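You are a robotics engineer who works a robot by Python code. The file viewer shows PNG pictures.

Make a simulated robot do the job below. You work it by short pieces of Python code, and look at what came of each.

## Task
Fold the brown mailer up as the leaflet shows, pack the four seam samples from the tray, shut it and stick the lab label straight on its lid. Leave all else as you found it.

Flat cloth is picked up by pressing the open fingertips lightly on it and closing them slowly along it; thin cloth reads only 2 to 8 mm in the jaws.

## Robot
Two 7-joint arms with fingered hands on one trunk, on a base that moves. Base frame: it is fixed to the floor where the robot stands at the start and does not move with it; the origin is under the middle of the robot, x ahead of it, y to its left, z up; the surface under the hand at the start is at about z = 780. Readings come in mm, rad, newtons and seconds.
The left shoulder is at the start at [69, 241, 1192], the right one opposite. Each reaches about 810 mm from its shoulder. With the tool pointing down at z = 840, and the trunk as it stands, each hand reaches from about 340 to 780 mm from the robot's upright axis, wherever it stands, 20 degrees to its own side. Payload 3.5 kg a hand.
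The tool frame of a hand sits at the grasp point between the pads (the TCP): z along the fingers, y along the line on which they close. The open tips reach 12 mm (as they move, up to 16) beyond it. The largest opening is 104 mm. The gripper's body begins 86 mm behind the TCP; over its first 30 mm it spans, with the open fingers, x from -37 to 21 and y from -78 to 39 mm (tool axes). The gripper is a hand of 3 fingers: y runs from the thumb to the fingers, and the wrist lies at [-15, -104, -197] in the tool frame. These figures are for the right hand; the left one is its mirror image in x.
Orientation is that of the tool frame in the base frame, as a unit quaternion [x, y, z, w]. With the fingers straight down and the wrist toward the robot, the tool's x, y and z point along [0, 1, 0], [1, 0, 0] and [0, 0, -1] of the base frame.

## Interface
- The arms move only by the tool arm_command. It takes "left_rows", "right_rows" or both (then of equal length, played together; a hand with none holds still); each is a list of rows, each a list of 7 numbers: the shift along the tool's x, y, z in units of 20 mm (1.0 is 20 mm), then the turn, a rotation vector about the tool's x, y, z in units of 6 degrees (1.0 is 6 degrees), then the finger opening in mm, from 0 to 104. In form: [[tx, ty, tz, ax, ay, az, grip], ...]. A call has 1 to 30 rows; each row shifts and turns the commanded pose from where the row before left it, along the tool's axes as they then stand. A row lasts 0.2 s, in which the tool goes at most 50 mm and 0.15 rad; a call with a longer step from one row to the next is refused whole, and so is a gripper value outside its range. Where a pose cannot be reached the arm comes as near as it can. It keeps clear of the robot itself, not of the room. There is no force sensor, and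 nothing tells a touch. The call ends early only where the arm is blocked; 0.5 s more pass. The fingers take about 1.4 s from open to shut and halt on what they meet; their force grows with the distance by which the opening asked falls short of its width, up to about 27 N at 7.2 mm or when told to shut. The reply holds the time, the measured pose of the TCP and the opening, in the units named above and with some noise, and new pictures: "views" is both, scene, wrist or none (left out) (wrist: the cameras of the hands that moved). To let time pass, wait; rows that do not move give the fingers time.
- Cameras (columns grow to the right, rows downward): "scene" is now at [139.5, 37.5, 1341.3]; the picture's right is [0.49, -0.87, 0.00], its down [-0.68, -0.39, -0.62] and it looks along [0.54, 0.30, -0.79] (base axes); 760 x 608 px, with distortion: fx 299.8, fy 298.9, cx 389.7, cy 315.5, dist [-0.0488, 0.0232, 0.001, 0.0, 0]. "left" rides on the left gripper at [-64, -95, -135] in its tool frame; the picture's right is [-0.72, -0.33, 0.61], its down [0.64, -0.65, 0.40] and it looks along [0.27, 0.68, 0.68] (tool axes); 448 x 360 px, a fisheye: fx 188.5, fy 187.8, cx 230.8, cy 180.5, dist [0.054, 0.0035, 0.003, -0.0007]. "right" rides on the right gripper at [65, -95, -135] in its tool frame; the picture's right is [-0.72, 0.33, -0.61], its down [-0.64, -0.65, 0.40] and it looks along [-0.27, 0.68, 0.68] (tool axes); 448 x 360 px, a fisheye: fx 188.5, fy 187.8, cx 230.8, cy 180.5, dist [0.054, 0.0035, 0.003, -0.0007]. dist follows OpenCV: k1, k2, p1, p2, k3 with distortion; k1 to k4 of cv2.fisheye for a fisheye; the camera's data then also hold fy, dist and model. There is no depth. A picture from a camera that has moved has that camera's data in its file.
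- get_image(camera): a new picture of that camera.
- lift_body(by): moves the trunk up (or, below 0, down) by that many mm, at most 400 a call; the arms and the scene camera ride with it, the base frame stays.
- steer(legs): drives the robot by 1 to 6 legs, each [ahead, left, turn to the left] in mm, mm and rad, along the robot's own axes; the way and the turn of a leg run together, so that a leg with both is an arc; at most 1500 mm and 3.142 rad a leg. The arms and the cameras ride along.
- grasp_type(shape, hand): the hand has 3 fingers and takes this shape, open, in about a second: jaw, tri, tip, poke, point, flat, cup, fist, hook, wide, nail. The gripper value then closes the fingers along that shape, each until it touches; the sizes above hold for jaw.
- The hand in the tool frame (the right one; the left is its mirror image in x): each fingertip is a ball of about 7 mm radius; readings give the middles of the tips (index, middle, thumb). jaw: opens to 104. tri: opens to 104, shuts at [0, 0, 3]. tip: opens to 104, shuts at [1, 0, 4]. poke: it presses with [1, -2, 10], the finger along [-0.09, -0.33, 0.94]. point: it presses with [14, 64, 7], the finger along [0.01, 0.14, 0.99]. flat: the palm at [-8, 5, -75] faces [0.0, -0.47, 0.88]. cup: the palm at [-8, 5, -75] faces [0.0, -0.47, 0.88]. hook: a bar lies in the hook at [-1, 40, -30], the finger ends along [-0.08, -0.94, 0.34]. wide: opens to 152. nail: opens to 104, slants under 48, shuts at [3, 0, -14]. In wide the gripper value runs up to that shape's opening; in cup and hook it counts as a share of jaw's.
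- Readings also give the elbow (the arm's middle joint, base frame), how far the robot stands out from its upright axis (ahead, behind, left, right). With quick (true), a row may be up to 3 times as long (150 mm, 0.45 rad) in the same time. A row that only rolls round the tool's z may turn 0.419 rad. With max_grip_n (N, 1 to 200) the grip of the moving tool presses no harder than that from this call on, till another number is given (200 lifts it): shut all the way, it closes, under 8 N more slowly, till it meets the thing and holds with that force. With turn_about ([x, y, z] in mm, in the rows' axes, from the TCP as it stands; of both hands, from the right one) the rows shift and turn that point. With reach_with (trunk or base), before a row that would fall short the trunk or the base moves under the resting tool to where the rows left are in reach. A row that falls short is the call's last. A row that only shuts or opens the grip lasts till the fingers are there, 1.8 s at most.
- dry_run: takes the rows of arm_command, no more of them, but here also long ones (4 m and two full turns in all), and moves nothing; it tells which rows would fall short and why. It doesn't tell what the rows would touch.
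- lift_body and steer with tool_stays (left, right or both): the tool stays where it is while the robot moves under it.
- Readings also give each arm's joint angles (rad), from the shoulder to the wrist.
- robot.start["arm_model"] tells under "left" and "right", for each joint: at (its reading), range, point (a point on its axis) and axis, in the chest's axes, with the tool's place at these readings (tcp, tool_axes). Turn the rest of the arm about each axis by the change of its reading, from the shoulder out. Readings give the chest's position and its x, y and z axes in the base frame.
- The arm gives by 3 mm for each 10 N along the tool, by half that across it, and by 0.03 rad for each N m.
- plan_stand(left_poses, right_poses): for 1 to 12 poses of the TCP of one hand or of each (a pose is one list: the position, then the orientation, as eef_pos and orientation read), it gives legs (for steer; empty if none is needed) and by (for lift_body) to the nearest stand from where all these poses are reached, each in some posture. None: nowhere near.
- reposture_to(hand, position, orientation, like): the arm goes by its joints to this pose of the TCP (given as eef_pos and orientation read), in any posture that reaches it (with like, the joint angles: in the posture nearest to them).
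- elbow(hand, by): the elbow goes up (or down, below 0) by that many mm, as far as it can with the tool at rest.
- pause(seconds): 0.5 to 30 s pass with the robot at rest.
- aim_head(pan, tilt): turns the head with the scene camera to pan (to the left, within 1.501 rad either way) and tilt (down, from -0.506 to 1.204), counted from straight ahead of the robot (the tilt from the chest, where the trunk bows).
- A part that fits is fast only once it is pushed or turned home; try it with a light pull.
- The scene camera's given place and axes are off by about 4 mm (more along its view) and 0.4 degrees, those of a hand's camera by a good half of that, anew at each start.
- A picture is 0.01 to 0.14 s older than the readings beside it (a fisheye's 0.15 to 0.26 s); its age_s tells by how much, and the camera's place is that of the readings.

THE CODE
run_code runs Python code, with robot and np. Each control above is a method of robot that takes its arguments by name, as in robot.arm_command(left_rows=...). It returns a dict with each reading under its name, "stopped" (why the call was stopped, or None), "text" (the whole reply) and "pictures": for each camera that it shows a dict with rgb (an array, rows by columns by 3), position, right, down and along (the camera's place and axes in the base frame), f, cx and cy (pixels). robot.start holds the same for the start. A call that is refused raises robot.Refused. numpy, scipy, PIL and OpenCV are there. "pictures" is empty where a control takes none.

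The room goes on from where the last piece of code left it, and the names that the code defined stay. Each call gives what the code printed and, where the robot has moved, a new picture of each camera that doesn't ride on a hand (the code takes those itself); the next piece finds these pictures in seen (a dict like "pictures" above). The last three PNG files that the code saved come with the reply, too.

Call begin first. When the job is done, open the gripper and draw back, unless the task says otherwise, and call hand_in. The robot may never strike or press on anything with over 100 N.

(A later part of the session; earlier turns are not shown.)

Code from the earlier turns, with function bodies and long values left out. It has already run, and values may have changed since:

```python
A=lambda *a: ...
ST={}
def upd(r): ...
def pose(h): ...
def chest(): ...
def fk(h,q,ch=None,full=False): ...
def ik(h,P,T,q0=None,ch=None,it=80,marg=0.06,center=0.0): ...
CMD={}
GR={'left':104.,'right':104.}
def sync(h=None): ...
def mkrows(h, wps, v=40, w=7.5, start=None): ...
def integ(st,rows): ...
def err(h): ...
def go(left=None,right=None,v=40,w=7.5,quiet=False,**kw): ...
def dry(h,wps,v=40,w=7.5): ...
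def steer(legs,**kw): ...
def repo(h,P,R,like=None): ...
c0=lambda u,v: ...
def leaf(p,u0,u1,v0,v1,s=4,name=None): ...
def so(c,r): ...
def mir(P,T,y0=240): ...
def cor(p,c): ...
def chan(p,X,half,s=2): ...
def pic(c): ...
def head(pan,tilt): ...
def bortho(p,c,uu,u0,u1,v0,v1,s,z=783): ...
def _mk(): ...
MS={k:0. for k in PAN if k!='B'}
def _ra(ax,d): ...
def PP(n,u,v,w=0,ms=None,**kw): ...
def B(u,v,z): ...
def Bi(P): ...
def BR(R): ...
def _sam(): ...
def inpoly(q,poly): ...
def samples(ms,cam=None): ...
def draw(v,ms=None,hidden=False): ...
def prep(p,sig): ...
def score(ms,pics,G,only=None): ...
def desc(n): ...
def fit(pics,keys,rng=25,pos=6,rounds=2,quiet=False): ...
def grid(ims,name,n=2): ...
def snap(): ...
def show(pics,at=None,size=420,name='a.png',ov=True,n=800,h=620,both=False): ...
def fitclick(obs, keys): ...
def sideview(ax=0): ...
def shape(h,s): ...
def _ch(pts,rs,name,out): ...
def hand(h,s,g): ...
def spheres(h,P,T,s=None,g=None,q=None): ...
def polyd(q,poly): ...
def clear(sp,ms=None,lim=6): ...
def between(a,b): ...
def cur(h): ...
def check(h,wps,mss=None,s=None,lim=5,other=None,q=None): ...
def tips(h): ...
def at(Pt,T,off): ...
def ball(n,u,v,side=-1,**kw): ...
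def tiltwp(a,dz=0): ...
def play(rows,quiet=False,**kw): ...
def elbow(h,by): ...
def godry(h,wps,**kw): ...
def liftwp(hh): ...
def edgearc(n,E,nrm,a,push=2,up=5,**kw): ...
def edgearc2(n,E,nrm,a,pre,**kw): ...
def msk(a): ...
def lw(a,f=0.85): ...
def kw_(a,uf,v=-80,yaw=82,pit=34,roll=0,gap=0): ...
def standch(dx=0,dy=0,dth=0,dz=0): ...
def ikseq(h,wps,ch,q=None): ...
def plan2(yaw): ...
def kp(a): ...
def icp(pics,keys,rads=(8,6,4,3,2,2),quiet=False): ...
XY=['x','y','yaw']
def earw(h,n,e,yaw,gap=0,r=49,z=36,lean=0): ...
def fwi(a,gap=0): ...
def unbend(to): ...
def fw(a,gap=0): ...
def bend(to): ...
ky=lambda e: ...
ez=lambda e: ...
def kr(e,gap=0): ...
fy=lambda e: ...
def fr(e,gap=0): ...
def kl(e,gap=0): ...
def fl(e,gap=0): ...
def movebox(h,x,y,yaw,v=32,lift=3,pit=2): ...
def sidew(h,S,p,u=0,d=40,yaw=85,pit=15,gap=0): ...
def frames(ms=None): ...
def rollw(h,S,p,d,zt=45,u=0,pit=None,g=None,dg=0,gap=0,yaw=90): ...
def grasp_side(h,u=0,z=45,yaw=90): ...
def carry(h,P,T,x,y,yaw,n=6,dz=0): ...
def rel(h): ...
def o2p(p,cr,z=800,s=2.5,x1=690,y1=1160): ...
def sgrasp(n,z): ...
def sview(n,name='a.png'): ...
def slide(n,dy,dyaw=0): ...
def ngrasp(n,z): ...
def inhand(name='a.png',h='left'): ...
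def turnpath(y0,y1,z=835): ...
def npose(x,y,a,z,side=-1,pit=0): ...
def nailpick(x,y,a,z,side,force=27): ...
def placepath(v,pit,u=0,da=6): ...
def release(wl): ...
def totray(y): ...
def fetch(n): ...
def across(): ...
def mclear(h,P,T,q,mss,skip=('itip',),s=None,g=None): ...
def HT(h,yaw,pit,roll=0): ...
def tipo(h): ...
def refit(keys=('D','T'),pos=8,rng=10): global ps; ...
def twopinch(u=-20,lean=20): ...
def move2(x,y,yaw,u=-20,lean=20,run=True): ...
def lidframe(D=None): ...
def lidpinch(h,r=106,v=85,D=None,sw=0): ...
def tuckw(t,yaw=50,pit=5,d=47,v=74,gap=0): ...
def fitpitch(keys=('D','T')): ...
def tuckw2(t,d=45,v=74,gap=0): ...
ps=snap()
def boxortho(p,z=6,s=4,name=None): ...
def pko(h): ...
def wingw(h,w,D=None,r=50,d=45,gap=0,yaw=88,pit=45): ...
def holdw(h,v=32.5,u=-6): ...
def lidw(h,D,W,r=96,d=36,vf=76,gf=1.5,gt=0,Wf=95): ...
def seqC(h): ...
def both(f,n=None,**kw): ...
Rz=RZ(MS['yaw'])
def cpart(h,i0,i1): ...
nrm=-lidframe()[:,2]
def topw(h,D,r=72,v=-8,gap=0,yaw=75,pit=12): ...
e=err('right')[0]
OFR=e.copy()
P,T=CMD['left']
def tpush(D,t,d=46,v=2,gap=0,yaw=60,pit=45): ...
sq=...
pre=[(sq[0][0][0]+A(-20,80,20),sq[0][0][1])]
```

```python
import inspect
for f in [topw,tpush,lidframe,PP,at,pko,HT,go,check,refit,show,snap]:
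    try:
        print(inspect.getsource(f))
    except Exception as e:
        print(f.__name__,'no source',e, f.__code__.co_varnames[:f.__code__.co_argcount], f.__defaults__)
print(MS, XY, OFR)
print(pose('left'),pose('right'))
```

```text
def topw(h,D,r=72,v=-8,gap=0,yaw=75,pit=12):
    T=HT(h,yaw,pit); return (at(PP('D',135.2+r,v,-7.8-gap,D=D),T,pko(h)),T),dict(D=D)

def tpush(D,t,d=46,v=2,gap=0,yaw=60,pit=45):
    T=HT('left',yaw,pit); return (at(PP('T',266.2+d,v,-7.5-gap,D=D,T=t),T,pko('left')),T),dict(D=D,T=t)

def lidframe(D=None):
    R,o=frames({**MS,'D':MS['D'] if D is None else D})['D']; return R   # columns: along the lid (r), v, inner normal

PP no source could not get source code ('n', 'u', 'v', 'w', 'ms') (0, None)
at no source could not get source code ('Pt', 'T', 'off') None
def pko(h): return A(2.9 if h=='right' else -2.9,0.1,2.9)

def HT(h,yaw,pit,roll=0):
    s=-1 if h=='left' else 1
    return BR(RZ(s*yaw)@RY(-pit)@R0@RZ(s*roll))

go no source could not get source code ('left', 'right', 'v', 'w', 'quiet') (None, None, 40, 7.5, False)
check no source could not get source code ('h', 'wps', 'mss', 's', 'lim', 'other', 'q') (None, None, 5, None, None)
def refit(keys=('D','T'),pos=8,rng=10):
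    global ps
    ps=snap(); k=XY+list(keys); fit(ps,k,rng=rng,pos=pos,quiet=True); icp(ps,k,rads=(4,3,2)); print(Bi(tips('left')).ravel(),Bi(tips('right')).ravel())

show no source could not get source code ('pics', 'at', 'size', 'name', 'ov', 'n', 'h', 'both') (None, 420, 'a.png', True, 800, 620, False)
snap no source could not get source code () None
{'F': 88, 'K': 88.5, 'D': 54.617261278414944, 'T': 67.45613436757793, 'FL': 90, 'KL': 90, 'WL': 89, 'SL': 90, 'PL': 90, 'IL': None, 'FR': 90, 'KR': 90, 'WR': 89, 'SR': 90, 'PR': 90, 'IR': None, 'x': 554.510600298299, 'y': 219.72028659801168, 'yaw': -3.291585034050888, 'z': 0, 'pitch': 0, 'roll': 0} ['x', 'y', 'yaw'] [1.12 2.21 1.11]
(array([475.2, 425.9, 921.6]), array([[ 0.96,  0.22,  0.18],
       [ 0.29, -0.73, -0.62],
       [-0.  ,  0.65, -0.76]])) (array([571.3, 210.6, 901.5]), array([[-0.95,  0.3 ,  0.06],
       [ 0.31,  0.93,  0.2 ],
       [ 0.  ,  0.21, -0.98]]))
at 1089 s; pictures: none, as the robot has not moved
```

```python
import os,glob
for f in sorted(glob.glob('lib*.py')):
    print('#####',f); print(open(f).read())
ps=snap(); show(ps,at=B(-30,0,100),size=420)
```

```text
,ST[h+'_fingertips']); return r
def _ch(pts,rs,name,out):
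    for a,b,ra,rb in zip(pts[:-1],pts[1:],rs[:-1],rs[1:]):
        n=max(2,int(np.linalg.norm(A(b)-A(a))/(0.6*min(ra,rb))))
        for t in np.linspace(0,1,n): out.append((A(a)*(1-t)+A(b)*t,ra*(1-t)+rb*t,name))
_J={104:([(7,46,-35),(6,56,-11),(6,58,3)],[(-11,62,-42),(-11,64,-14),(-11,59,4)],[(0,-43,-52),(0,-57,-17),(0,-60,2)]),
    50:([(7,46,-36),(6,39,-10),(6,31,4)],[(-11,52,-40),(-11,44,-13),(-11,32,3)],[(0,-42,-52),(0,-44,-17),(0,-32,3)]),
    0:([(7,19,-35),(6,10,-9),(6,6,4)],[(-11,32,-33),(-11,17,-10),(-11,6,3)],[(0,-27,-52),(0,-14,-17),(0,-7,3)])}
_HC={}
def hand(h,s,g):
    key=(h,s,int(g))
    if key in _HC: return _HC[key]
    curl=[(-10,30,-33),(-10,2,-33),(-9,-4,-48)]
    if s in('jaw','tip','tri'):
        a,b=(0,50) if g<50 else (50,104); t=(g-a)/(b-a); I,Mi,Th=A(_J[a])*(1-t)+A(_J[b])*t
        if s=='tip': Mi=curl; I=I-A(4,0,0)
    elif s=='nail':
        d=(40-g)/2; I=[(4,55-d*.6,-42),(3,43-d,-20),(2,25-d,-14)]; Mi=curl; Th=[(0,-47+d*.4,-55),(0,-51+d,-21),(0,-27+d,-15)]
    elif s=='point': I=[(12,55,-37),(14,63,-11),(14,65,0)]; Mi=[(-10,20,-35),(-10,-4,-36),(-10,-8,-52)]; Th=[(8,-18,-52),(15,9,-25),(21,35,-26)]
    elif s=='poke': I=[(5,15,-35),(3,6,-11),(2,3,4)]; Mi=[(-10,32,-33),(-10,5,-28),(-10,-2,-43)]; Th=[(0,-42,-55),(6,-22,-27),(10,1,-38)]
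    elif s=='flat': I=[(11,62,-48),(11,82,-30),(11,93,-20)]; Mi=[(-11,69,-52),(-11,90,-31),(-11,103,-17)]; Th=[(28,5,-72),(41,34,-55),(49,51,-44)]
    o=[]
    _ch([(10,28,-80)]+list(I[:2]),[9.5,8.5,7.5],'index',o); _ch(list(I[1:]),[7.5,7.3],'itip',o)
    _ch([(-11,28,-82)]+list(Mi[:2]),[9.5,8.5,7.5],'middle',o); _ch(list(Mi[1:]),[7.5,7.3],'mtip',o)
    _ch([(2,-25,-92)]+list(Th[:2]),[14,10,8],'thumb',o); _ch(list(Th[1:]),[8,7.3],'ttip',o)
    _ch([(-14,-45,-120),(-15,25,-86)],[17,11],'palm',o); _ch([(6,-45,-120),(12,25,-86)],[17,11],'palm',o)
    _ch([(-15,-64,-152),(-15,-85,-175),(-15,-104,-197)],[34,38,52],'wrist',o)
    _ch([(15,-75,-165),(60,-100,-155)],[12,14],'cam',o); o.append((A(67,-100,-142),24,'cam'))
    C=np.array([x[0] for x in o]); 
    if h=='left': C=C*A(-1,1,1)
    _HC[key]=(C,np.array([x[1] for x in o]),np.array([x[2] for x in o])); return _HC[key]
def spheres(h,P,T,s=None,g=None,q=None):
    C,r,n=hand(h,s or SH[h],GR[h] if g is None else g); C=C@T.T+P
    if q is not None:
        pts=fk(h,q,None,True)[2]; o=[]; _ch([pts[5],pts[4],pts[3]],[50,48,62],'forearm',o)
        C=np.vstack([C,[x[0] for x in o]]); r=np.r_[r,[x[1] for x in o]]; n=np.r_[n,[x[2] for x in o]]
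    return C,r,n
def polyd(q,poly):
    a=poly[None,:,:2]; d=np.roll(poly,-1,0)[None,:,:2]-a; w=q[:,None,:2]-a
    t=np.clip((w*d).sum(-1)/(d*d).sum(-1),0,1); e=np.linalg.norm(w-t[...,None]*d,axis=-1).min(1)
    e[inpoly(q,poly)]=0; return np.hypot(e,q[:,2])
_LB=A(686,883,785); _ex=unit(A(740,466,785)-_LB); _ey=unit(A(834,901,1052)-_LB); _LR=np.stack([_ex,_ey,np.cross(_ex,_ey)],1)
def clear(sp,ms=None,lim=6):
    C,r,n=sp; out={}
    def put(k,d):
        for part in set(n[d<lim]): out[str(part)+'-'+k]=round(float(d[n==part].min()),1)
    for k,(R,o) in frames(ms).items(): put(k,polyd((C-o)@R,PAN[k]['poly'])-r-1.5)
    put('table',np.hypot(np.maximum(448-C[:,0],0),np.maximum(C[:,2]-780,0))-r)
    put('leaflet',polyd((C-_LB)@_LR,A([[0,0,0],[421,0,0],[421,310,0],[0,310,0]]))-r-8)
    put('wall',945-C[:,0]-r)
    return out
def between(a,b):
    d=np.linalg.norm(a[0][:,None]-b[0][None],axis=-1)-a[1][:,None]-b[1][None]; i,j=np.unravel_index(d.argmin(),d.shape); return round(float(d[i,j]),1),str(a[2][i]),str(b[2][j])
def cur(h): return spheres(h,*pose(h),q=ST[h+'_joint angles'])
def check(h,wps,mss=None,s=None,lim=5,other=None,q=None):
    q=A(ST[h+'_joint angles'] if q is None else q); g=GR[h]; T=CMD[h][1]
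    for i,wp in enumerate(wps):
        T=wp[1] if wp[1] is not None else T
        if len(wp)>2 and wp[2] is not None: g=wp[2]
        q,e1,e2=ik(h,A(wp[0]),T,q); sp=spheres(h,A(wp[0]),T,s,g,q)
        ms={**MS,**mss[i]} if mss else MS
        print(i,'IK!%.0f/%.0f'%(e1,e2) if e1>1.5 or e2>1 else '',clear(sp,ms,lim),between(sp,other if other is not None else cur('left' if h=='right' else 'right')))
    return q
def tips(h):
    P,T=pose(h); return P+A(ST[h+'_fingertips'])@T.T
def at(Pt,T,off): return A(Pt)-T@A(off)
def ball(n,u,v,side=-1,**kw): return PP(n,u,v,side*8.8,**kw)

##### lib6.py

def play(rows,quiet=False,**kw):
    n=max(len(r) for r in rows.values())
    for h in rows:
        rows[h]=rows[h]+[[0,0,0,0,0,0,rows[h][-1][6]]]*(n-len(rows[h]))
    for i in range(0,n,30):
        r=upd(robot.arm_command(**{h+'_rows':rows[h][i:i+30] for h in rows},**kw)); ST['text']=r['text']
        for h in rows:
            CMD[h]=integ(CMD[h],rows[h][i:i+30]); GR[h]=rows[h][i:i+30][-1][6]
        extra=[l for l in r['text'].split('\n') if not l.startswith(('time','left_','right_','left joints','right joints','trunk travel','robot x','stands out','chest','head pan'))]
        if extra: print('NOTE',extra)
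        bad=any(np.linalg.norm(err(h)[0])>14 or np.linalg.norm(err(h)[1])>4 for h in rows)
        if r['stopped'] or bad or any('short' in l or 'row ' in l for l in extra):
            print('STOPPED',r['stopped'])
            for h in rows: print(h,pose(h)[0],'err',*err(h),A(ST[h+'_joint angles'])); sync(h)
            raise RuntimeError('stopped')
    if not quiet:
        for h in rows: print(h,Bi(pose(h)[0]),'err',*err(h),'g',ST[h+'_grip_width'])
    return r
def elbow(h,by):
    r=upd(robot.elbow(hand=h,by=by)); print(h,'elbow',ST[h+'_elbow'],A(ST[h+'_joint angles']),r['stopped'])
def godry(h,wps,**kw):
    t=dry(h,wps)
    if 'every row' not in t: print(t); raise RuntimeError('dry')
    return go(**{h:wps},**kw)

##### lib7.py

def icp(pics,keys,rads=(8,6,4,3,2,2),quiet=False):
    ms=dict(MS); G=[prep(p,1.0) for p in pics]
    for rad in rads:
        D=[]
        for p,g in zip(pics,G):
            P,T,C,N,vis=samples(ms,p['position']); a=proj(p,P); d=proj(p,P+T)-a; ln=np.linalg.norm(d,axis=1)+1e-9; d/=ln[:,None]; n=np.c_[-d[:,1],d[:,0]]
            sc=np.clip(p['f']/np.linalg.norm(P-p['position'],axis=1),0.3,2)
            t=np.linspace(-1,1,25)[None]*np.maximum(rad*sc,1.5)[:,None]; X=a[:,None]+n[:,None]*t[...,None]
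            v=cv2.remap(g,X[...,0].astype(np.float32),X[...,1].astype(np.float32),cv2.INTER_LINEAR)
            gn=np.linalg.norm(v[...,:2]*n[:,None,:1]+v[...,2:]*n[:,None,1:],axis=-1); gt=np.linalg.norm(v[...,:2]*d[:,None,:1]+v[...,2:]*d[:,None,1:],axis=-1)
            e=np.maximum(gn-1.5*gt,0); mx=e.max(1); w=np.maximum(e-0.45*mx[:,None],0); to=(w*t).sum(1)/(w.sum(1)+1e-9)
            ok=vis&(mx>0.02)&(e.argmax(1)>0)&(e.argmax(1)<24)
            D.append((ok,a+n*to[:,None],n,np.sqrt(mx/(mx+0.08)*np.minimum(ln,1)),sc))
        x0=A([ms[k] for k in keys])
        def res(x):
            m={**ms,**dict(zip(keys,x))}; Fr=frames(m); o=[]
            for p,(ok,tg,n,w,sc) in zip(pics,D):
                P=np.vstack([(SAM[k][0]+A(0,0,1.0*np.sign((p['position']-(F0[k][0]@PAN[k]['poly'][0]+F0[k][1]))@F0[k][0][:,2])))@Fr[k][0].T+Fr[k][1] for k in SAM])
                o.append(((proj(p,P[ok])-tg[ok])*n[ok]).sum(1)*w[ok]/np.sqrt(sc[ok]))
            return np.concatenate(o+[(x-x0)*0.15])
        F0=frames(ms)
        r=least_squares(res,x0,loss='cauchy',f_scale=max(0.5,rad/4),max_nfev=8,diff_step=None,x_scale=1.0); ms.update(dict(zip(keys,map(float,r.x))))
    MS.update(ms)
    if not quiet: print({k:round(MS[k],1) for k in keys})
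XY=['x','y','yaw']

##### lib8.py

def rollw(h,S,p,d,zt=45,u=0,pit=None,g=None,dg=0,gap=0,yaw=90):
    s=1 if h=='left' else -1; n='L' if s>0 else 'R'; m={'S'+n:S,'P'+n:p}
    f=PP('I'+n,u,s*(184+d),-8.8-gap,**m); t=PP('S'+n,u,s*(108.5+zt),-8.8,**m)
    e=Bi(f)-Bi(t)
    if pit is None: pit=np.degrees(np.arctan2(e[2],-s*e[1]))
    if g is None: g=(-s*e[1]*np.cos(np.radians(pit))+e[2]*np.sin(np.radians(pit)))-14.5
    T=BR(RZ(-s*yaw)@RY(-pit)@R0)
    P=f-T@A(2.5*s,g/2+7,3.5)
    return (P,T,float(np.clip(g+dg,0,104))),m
at 1089 s; pictures: scene, a.png
```

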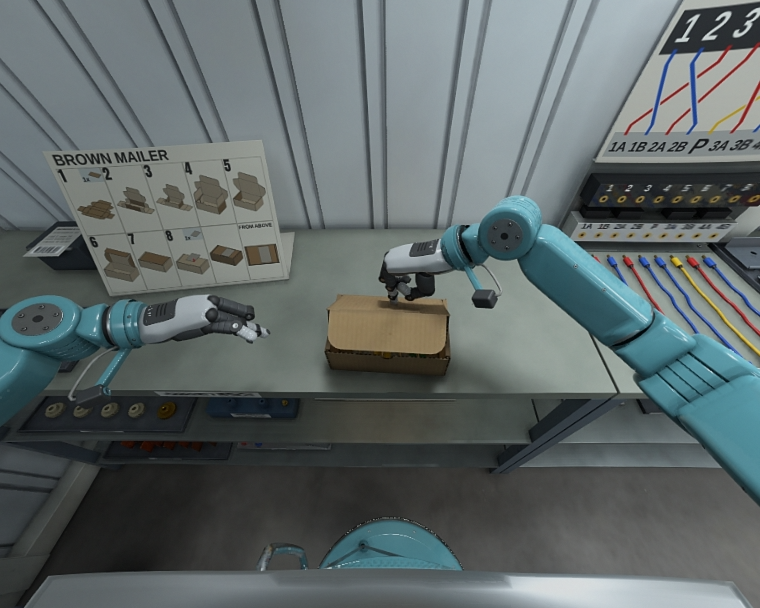

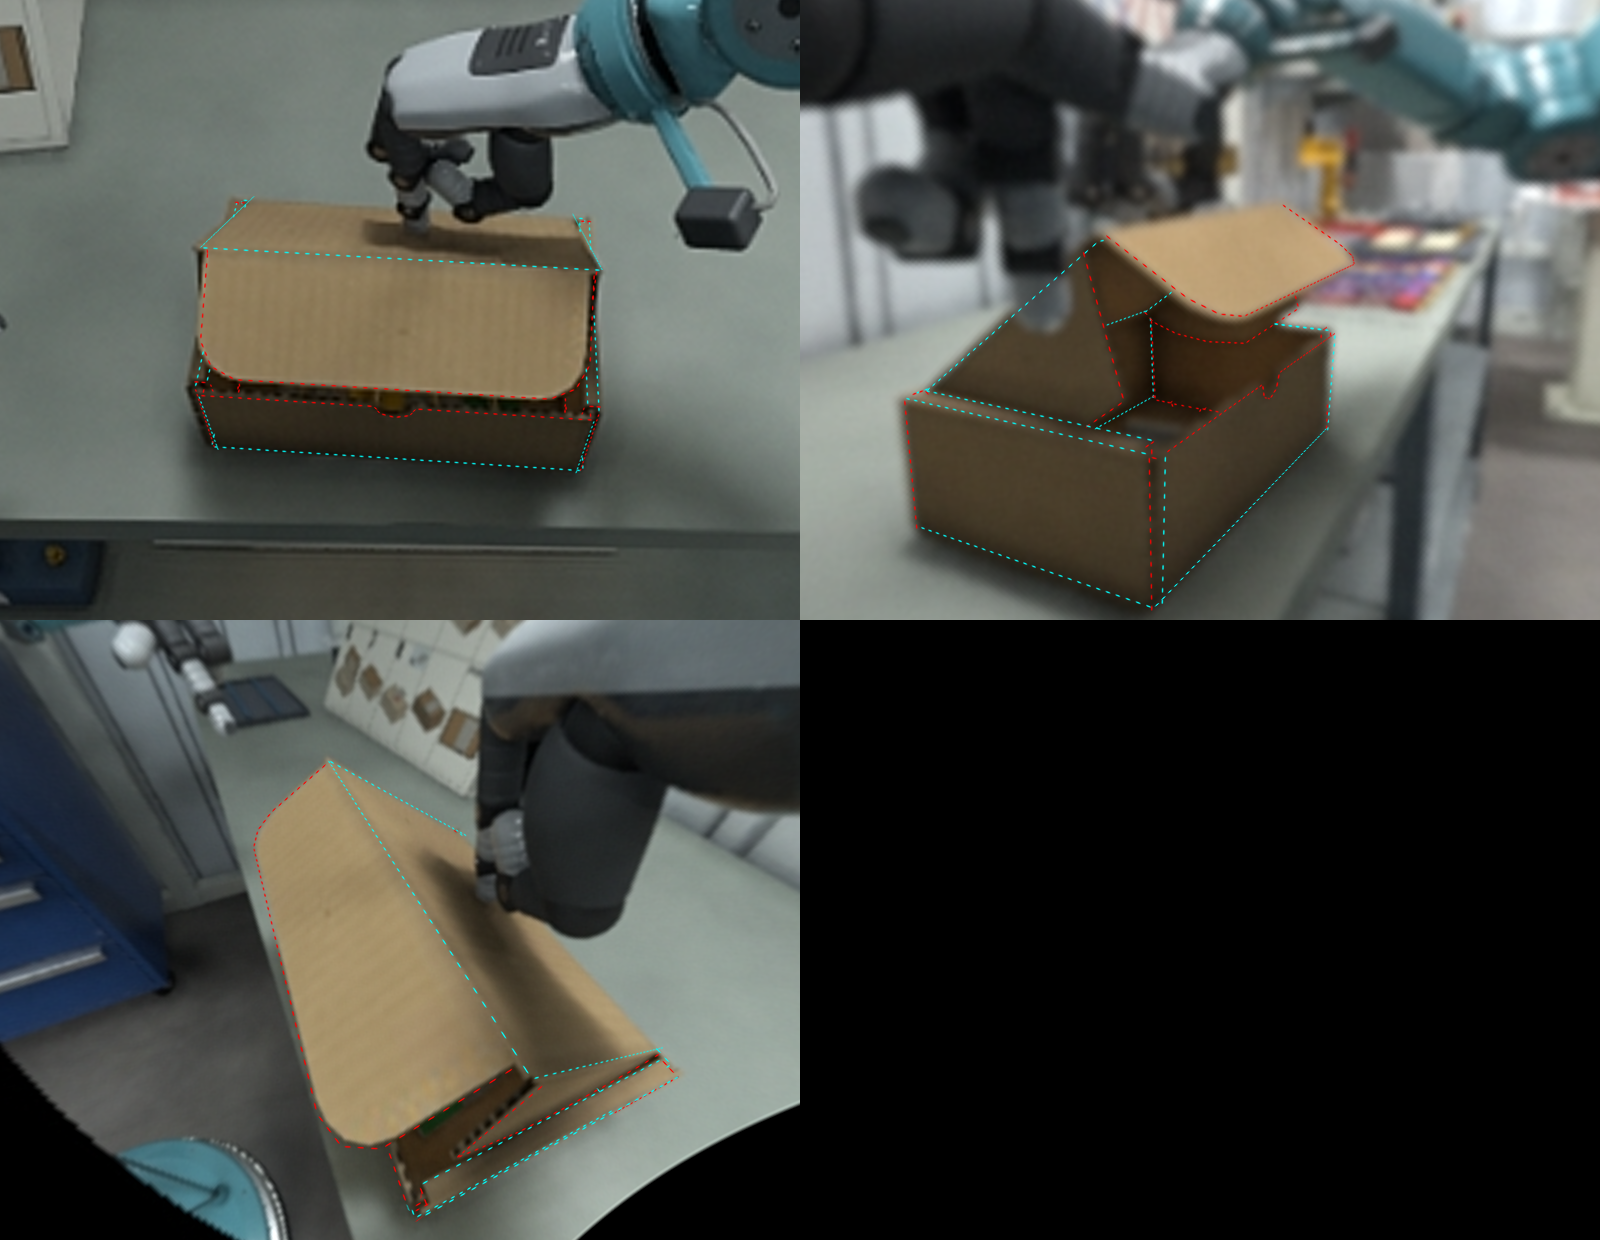

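```python
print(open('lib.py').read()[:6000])
for yaw,pit in [(50,55),(45,60),(40,60),(55,62),(35,55),(30,50)]:
    print('==',yaw,pit)
    sq=[tpush(55,68,46,gap=6,yaw=yaw,pit=pit),tpush(55,88,46,yaw=yaw,pit=pit),tpush(55,106,46,yaw=yaw,pit=pit),tpush(62,106,42,yaw=yaw,pit=pit),tpush(68,106,37,yaw=yaw,pit=pit)]
    wps=[s[0] for s in sq]
    check('left',wps,[s[1] for s in sq],lim=6)
    print(dry('left',wps)[:200])
```

```text
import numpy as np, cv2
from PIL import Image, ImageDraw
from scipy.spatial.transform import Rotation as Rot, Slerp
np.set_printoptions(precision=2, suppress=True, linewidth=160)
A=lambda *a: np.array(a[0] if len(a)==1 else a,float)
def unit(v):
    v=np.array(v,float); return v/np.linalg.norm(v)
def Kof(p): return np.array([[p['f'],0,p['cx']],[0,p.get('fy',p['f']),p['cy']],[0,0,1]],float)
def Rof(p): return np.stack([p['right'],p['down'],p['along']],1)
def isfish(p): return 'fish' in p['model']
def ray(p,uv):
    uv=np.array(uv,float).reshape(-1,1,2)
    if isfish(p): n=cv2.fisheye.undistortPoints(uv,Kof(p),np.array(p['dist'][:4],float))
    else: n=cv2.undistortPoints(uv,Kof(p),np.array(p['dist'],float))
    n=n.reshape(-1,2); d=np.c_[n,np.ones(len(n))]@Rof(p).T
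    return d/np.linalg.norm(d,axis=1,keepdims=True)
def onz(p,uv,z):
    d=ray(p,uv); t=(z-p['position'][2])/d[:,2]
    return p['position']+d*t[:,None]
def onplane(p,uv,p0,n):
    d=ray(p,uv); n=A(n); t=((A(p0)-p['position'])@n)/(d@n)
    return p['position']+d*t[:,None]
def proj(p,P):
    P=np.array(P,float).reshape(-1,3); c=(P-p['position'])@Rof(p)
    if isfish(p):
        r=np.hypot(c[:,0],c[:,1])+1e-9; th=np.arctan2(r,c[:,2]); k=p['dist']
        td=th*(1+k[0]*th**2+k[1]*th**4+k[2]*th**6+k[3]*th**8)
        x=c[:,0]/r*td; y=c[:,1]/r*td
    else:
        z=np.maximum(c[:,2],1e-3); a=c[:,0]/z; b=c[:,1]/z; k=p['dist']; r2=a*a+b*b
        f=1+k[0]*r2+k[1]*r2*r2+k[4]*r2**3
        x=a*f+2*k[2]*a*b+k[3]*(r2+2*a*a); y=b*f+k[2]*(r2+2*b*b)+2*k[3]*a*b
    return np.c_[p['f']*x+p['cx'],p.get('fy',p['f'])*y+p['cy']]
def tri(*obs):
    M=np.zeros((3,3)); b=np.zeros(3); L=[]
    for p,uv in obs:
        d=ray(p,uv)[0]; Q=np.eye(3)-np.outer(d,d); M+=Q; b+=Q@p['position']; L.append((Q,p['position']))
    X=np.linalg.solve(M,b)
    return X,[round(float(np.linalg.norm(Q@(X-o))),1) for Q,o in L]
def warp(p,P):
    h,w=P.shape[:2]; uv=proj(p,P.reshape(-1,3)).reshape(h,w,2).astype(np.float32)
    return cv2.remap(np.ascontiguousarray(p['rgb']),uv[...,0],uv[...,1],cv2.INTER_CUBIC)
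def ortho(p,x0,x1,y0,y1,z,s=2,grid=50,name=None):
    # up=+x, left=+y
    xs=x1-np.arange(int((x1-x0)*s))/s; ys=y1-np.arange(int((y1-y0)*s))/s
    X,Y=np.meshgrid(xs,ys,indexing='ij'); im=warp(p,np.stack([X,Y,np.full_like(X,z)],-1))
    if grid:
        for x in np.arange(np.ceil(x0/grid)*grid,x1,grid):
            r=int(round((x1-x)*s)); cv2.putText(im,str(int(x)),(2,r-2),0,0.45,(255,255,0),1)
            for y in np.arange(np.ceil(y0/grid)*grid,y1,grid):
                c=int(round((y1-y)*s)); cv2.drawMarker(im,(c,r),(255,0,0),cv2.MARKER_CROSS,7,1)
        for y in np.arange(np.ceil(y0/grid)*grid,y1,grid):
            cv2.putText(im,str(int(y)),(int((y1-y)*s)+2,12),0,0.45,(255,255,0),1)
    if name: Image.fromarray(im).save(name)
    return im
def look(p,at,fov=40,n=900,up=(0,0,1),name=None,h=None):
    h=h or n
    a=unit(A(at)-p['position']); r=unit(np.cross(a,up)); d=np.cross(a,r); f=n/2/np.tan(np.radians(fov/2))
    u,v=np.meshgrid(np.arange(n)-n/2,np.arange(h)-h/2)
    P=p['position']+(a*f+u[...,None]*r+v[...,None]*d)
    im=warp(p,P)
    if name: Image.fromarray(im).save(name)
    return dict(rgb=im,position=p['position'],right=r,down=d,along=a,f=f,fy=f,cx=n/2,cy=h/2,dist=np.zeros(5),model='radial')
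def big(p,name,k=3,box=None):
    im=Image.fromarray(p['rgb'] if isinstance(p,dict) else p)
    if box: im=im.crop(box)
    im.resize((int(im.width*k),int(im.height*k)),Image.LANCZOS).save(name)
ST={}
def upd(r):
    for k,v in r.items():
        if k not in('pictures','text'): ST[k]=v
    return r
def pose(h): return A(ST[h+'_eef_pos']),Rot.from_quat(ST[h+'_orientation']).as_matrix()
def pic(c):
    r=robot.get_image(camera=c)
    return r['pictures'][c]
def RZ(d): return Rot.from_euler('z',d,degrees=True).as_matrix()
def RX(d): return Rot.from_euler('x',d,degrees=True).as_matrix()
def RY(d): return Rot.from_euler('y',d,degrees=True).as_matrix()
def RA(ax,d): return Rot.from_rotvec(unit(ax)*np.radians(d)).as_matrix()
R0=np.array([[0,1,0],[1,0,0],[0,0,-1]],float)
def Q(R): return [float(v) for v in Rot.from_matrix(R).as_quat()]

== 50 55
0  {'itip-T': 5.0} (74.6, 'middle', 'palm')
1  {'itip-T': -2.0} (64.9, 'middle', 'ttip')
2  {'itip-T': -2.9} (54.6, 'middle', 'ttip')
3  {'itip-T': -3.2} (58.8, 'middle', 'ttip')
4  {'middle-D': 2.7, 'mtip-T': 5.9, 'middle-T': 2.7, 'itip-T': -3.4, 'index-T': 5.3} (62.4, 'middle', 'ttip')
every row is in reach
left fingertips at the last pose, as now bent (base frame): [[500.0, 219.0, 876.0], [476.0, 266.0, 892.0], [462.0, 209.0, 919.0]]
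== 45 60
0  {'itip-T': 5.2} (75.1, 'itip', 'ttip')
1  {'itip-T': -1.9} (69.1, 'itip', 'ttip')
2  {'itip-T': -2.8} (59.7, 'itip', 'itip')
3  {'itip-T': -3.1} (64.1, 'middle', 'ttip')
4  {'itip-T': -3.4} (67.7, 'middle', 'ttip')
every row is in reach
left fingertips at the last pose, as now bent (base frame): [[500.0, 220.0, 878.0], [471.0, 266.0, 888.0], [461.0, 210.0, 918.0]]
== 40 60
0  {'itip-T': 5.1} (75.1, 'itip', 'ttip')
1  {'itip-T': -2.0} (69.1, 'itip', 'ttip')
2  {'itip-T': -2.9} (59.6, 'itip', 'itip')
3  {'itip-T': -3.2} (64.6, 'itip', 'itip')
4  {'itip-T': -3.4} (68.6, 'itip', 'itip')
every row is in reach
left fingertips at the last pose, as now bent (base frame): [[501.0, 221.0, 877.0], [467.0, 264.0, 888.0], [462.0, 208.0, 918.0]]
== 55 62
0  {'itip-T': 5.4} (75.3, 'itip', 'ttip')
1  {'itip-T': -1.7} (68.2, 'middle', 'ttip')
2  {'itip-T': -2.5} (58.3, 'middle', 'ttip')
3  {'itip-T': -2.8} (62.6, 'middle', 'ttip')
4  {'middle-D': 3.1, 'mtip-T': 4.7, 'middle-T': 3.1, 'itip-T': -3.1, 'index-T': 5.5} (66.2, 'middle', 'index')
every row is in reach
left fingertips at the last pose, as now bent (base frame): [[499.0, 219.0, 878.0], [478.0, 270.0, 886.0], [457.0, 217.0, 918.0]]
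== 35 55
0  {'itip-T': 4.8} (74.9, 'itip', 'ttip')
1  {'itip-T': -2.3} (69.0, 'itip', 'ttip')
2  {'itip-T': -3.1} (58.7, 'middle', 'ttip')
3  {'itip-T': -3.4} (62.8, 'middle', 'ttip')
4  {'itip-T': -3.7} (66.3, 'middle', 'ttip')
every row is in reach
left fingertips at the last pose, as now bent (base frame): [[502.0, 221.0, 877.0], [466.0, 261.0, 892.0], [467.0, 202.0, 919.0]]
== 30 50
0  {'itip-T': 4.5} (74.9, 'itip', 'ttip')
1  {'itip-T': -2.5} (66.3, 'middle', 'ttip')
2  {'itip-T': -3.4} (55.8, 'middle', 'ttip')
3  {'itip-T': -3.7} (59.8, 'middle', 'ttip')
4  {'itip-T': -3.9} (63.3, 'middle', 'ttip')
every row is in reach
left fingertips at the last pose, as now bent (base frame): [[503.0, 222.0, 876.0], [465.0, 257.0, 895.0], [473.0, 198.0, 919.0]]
at 1089 s; pictures: scene
```

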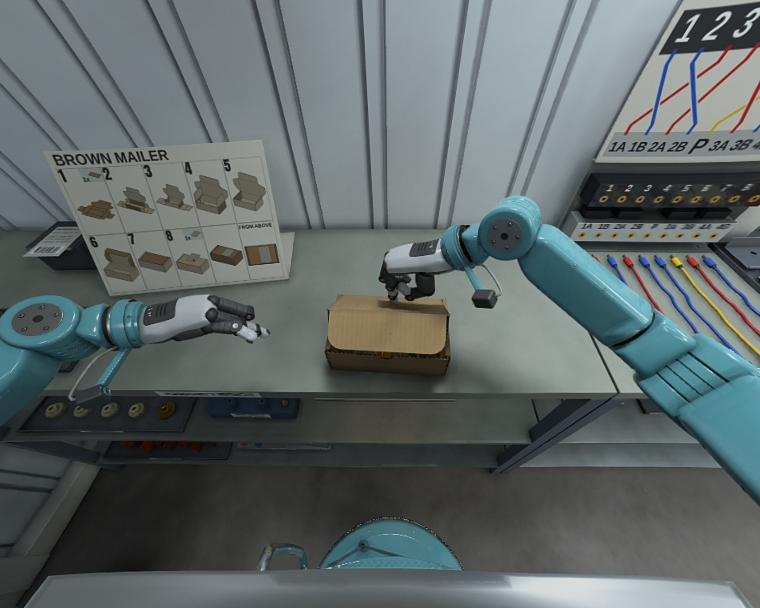

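```python
print(ST['left_fingertips'],ST['right_fingertips'])
Y,PT=45,60
p0=tpush(55,68,46,gap=25,yaw=Y,pit=PT)[0]; p1=tpush(55,68,46,gap=6,yaw=Y,pit=PT)[0]
mid=(B(-120,110,150),HT('left',58,50))
check('left',[mid,p0,p1],lim=10)
godry('left',[mid,p0,p1],v=30,w=6)
print(err('left'))
refit(); show(ps,at=B(-50,0,100),size=330)
```

```text
[[0.2, 11.4, 5.6], [10.2, -4.5, -43.5], [-36.4, 39.5, -31.0]] [[2.1, -0.4, 2.9], [-8.9, -4.2, -47.2], [6.2, -2.8, -40.9]]
0  {} (150.9, 'middle', 'palm')
1  {} (82.9, 'itip', 'ttip')
2  {'itip-T': 4.1} (75.1, 'itip', 'ttip')
left [-81.51   6.41 137.  ] err [1.07 0.49 0.36] [0.04 0.18 0.29] g 0.2
(array([1.07, 0.49, 0.36]), array([0.04, 0.18, 0.29]))
{'x': 554.1, 'y': 219.9, 'yaw': -3.6, 'D': 54.8, 'T': 68.7}
[ -72.04   -3.01  145.26 -105.26   41.98  156.72 -110.38  -14.78  185.6 ] [ 15.57  -6.25 118.49  22.86 -24.25 166.74   8.88 -17.89 160.95]
at 1092 s; pictures: scene, a.png
```

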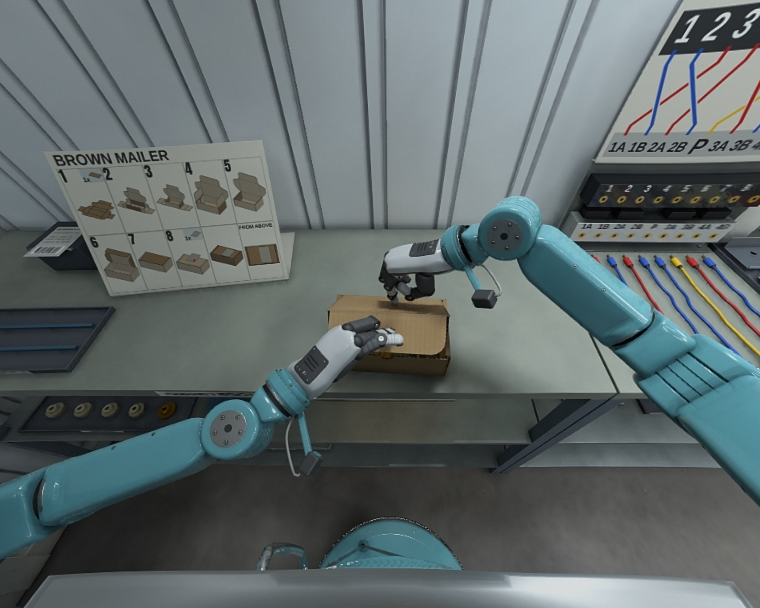

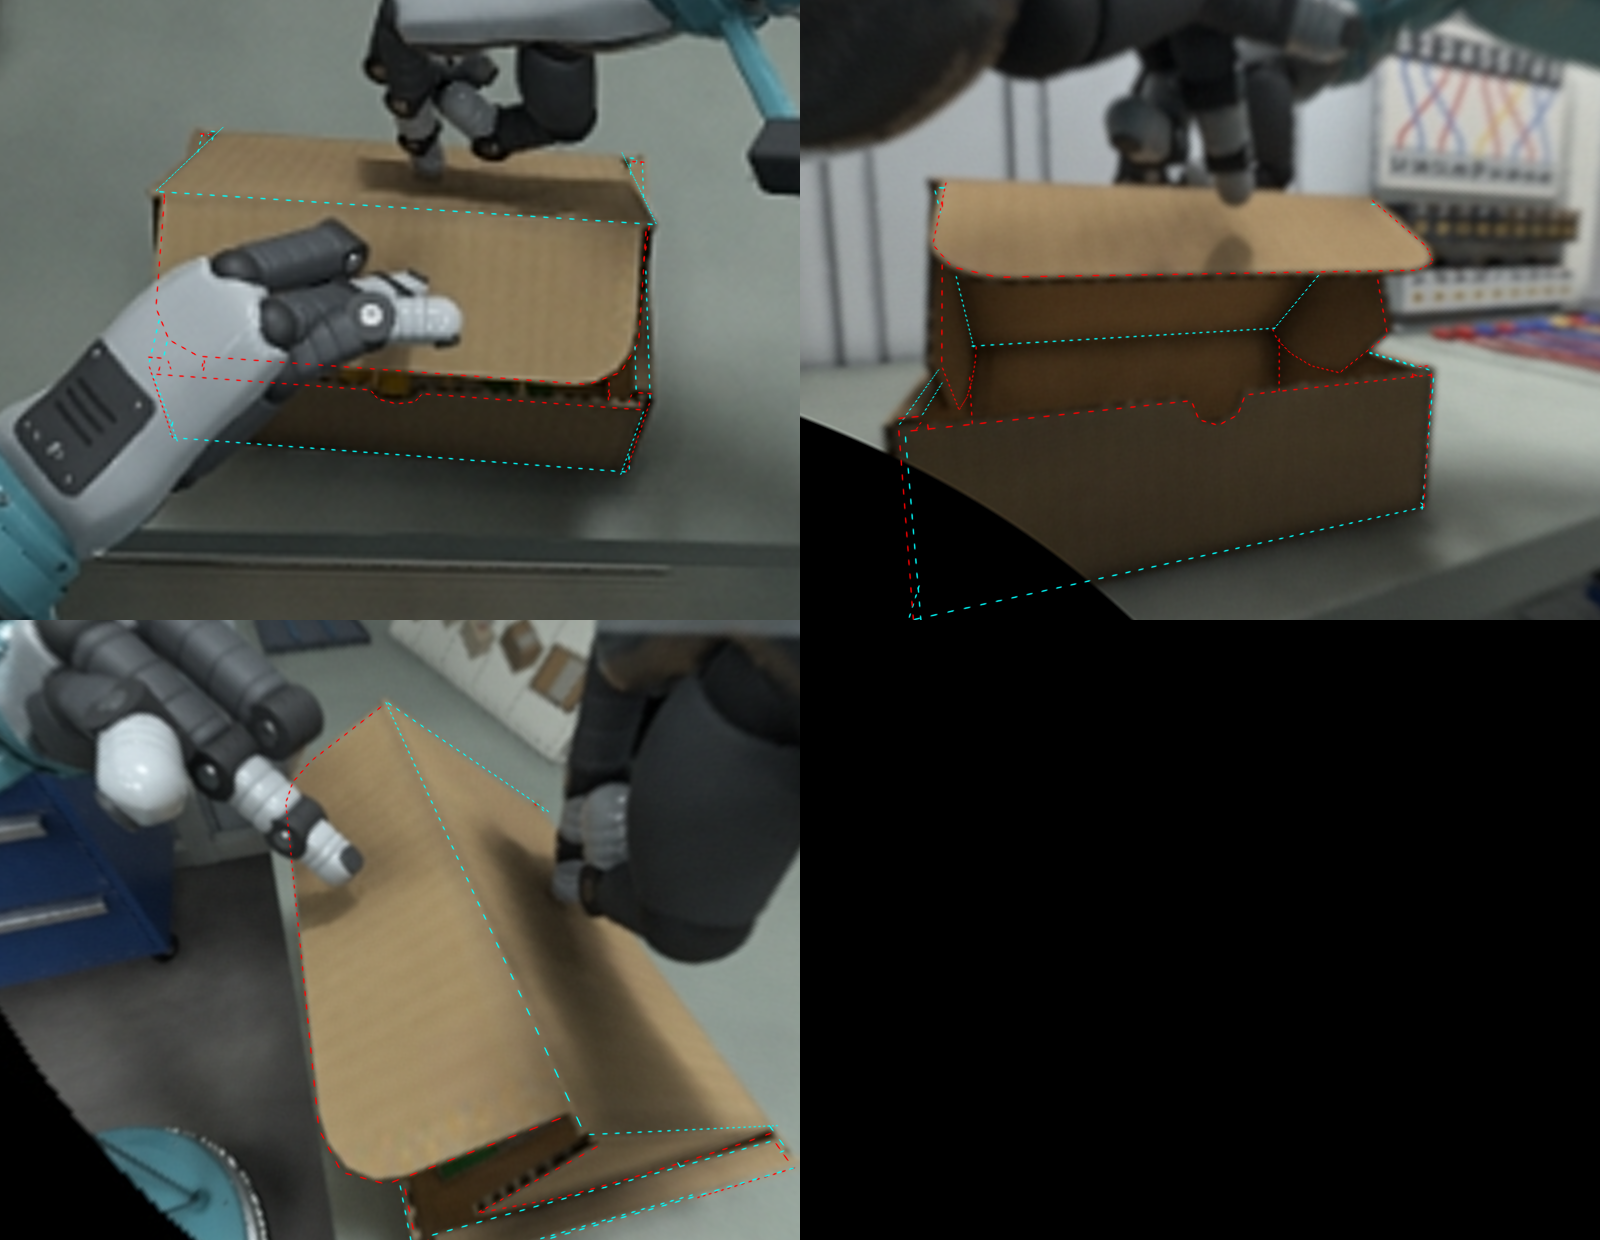

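```python
print(ST['left_fingertips'],GR)
godry('left',[p0,mid],v=30,w=6)
shape('left','point'); print(ST['left_fingertips'])
shape('left','poke'); print(ST['left_fingertips'])
upd(robot.pause(seconds=1)); print(ST['left_fingertips'],GR)
```

```text
[[0.0, 13.5, 6.8], [8.9, -4.3, -46.7], [-35.3, 38.7, -30.0]] {'left': 104.0, 'right': 104.0}
left [-118.16  111.6   149.5 ] err [ 2.18  2.27 -0.5 ] [ 0.06 -0.05  0.19] g 0.2
left point 0.2 [[-14.4, 64.0, -1.3], [10.0, -8.2, -51.4], [-18.6, 33.4, -28.0]]
[[-14.4, 64.0, -1.3], [10.0, -8.2, -51.4], [-18.6, 33.4, -28.0]]
left poke 0.2 [[-1.1, 7.8, 5.5], [9.2, -3.5, -41.4], [-10.3, 1.2, -38.9]]
[[-1.1, 7.8, 5.5], [9.2, -3.5, -41.4], [-10.3, 1.2, -38.9]]
[[-1.6, 1.0, 3.3], [9.0, -3.5, -46.4], [-6.5, -2.9, -41.3]] {'left': 104.0, 'right': 104.0}
at 1098 s; pictures: scene
```

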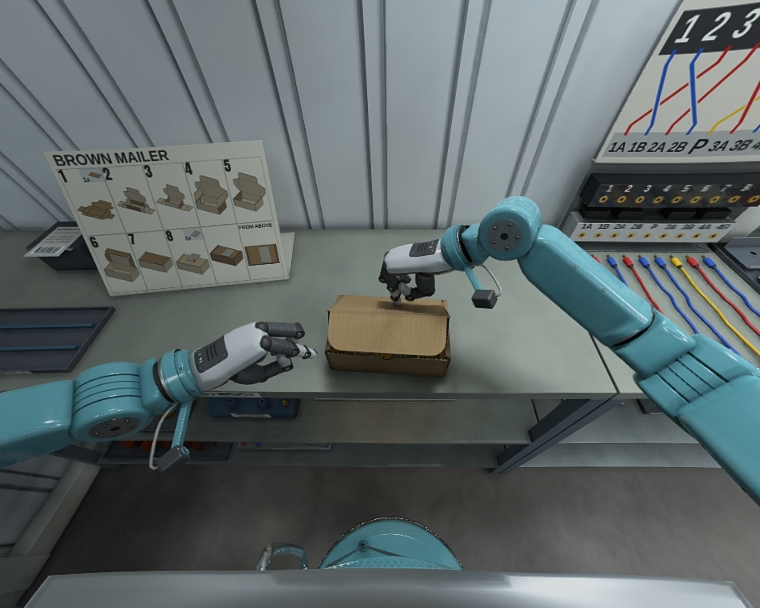

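```python
p0=tpush(55,68,46,gap=25,yaw=Y,pit=PT)[0]; p1=tpush(55,68,46,gap=6,yaw=Y,pit=PT)[0]
godry('left',[p0,p1],v=30,w=6)
OFL=err('left')[0]; print(OFL,ST['left_fingertips'])
def tl(D,t,d=46,gap=0):
    (P,T),m=tpush(D,t,d,gap=gap,yaw=Y,pit=PT); return (P-OFL,T)
go(left=[tl(55,t) for t in (68,74,80,86,90)],v=4)
refit(); show(ps,at=B(-50,0,100),size=330)
```

```text
left [-80.9    4.24 137.6 ] err [ 1.55 -1.72  0.96] [ 0.15 -0.04 -0.08] g 0.2
[ 1.55 -1.72  0.96] [[-2.0, -0.7, 2.3], [9.0, -3.5, -46.4], [-6.5, -2.9, -41.3]]
left [-71.76   8.63 116.5 ] err [-0.36  1.17  0.82] [ 0.25 -0.05  0.08] g 0.2
{'x': 551.9, 'y': 219.4, 'yaw': -3.8, 'D': 55.7, 'T': 90.4}
[ -68.07    4.93  116.02  -93.09   44.86  136.82 -100.65   30.54  134.72] [ 12.36 -13.   122.22  23.42 -24.4  168.84   9.42 -18.08 163.05]
at 1102 s; pictures: scene, a.png
```

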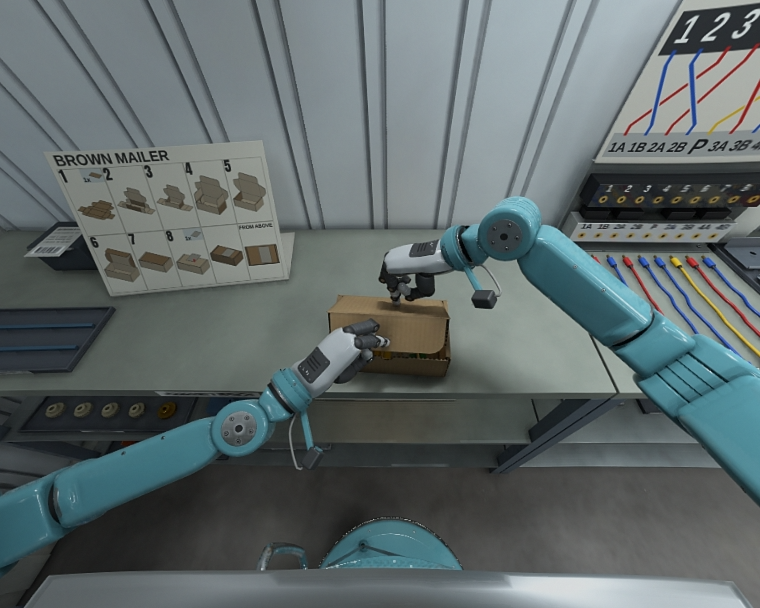

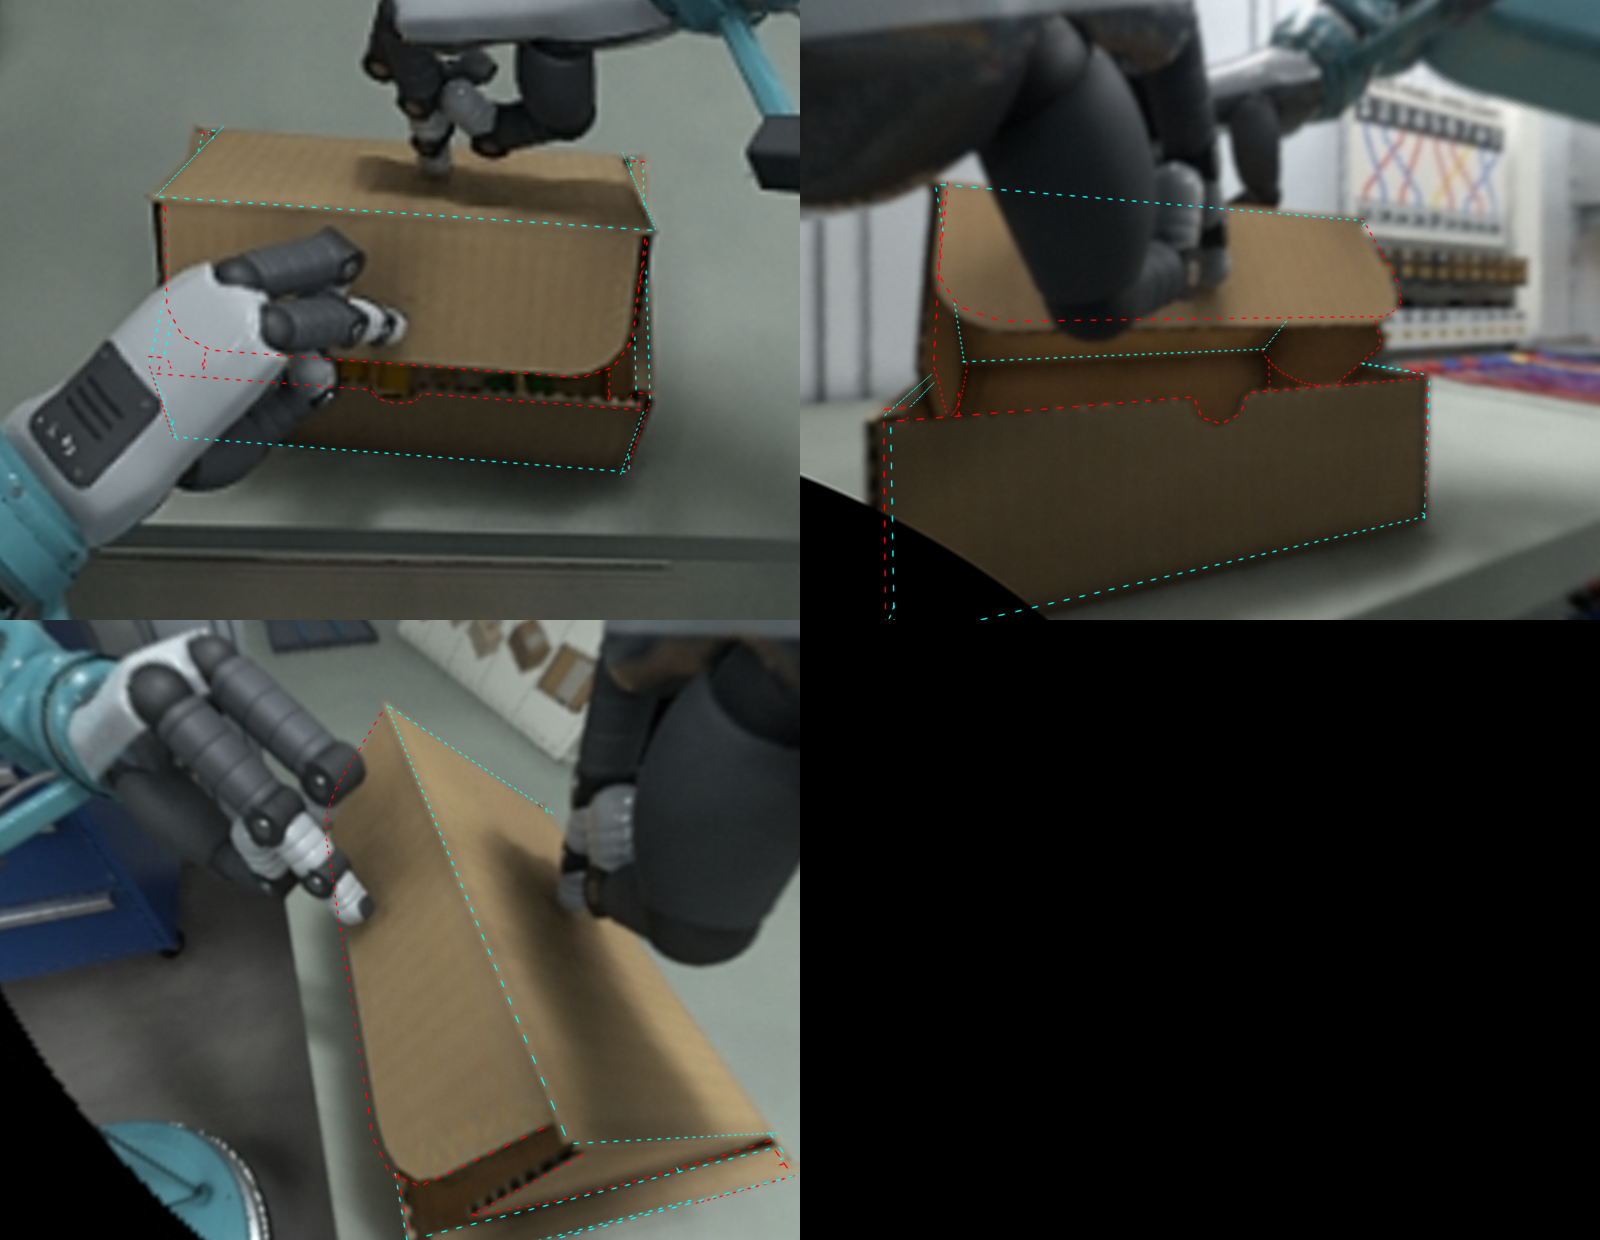

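```python
print(ST['right_fingertips'],ST['left_fingertips'],err('right'))
for D in (56,60,62,64,66,68):
    print(D,[tuple(Bi(PP('T',266.2+61,0,-1.5,D=D,T=t))[[0,2]].round(1)) for t in (92,98,102,106)])
def tr(D,r=72,v=-8,gap=0):
    (P,T),m=topw('right',D,r=r,v=v,gap=gap); return (P-OFR,T)
print(Bi(CMD['right'][0]),Bi(tr(55.7)[0]))
go(left=[tl(56,94)+(None,5),tl(57,98)+(None,5),tl(58,102)+(None,5)],right=[tr(56)+(None,5),tr(57)+(None,5),tr(58)+(None,5)],v=4)
refit(); print(ST['right_fingertips'],ST['left_fingertips']); show(ps,at=B(-50,0,100),size=330)
```

```text
[[4.4, -5.8, 0.2], [-8.9, -4.2, -47.2], [6.2, -2.8, -40.9]] [[-1.8, 1.6, 3.7], [9.0, -3.5, -46.4], [-6.5, -2.9, -41.3]] (array([-2.03,  0.37,  2.92]), array([0.13, 0.26, 0.09]))
56 [(np.float64(-72.8), np.float64(95.9)), (np.float64(-67.4), np.float64(92.5)), (np.float64(-63.6), np.float64(90.6)), (np.float64(-59.6), np.float64(88.9))]
60 [(np.float64(-74.3), np.float64(86.0)), (np.float64(-68.6), np.float64(83.0)), (np.float64(-64.7), np.float64(81.3)), (np.float64(-60.7), np.float64(79.9))]
62 [(np.float64(-74.7), np.float64(81.0)), (np.float64(-69.0), np.float64(78.2)), (np.float64(-65.0), np.float64(76.7)), (np.float64(-60.9), np.float64(75.4))]
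64 [(np.float64(-75.0), np.float64(76.0)), (np.float64(-69.2), np.float64(73.4)), (np.float64(-65.2), np.float64(72.0)), (np.float64(-61.0), np.float64(70.9))]
66 [(np.float64(-75.2), np.float64(70.9)), (np.float64(-69.2), np.float64(68.5)), (np.float64(-65.2), np.float64(67.3)), (np.float64(-61.0), np.float64(66.4))]
68 [(np.float64(-75.1), np.float64(65.9)), (np.float64(-69.1), np.float64(63.7)), (np.float64(-65.0), np.float64(62.6)), (np.float64(-60.8), np.float64(61.8))]
[ 20.06  -8.87 120.68] [ 16.6  -11.7  120.02]
left [-66.56   6.43 104.1 ] err [-0.92 -0.99  1.57] [0.13 0.01 0.17] g 0.2
right [ 12.9  -10.17 118.6 ] err [-1.69  1.65  0.78] [0.12 0.08 0.26] g 0.1
{'x': 555.5, 'y': 219.4, 'yaw': -4.0, 'D': 60.2, 'T': 99.5}
[ -68.88    2.29  102.98  -93.7    41.79  124.36 -101.23   27.46  122.3 ] [  7.89  -7.12 116.64  14.52 -26.16 163.86   0.56 -19.76 158.02]
[[2.2, 2.3, 2.5], [-8.9, -4.2, -47.2], [6.2, -2.8, -40.9]] [[-1.7, 0.8, 3.6], [9.0, -3.5, -46.4], [-6.5, -2.9, -41.3]]
at 1107 s; pictures: scene, a.png
```

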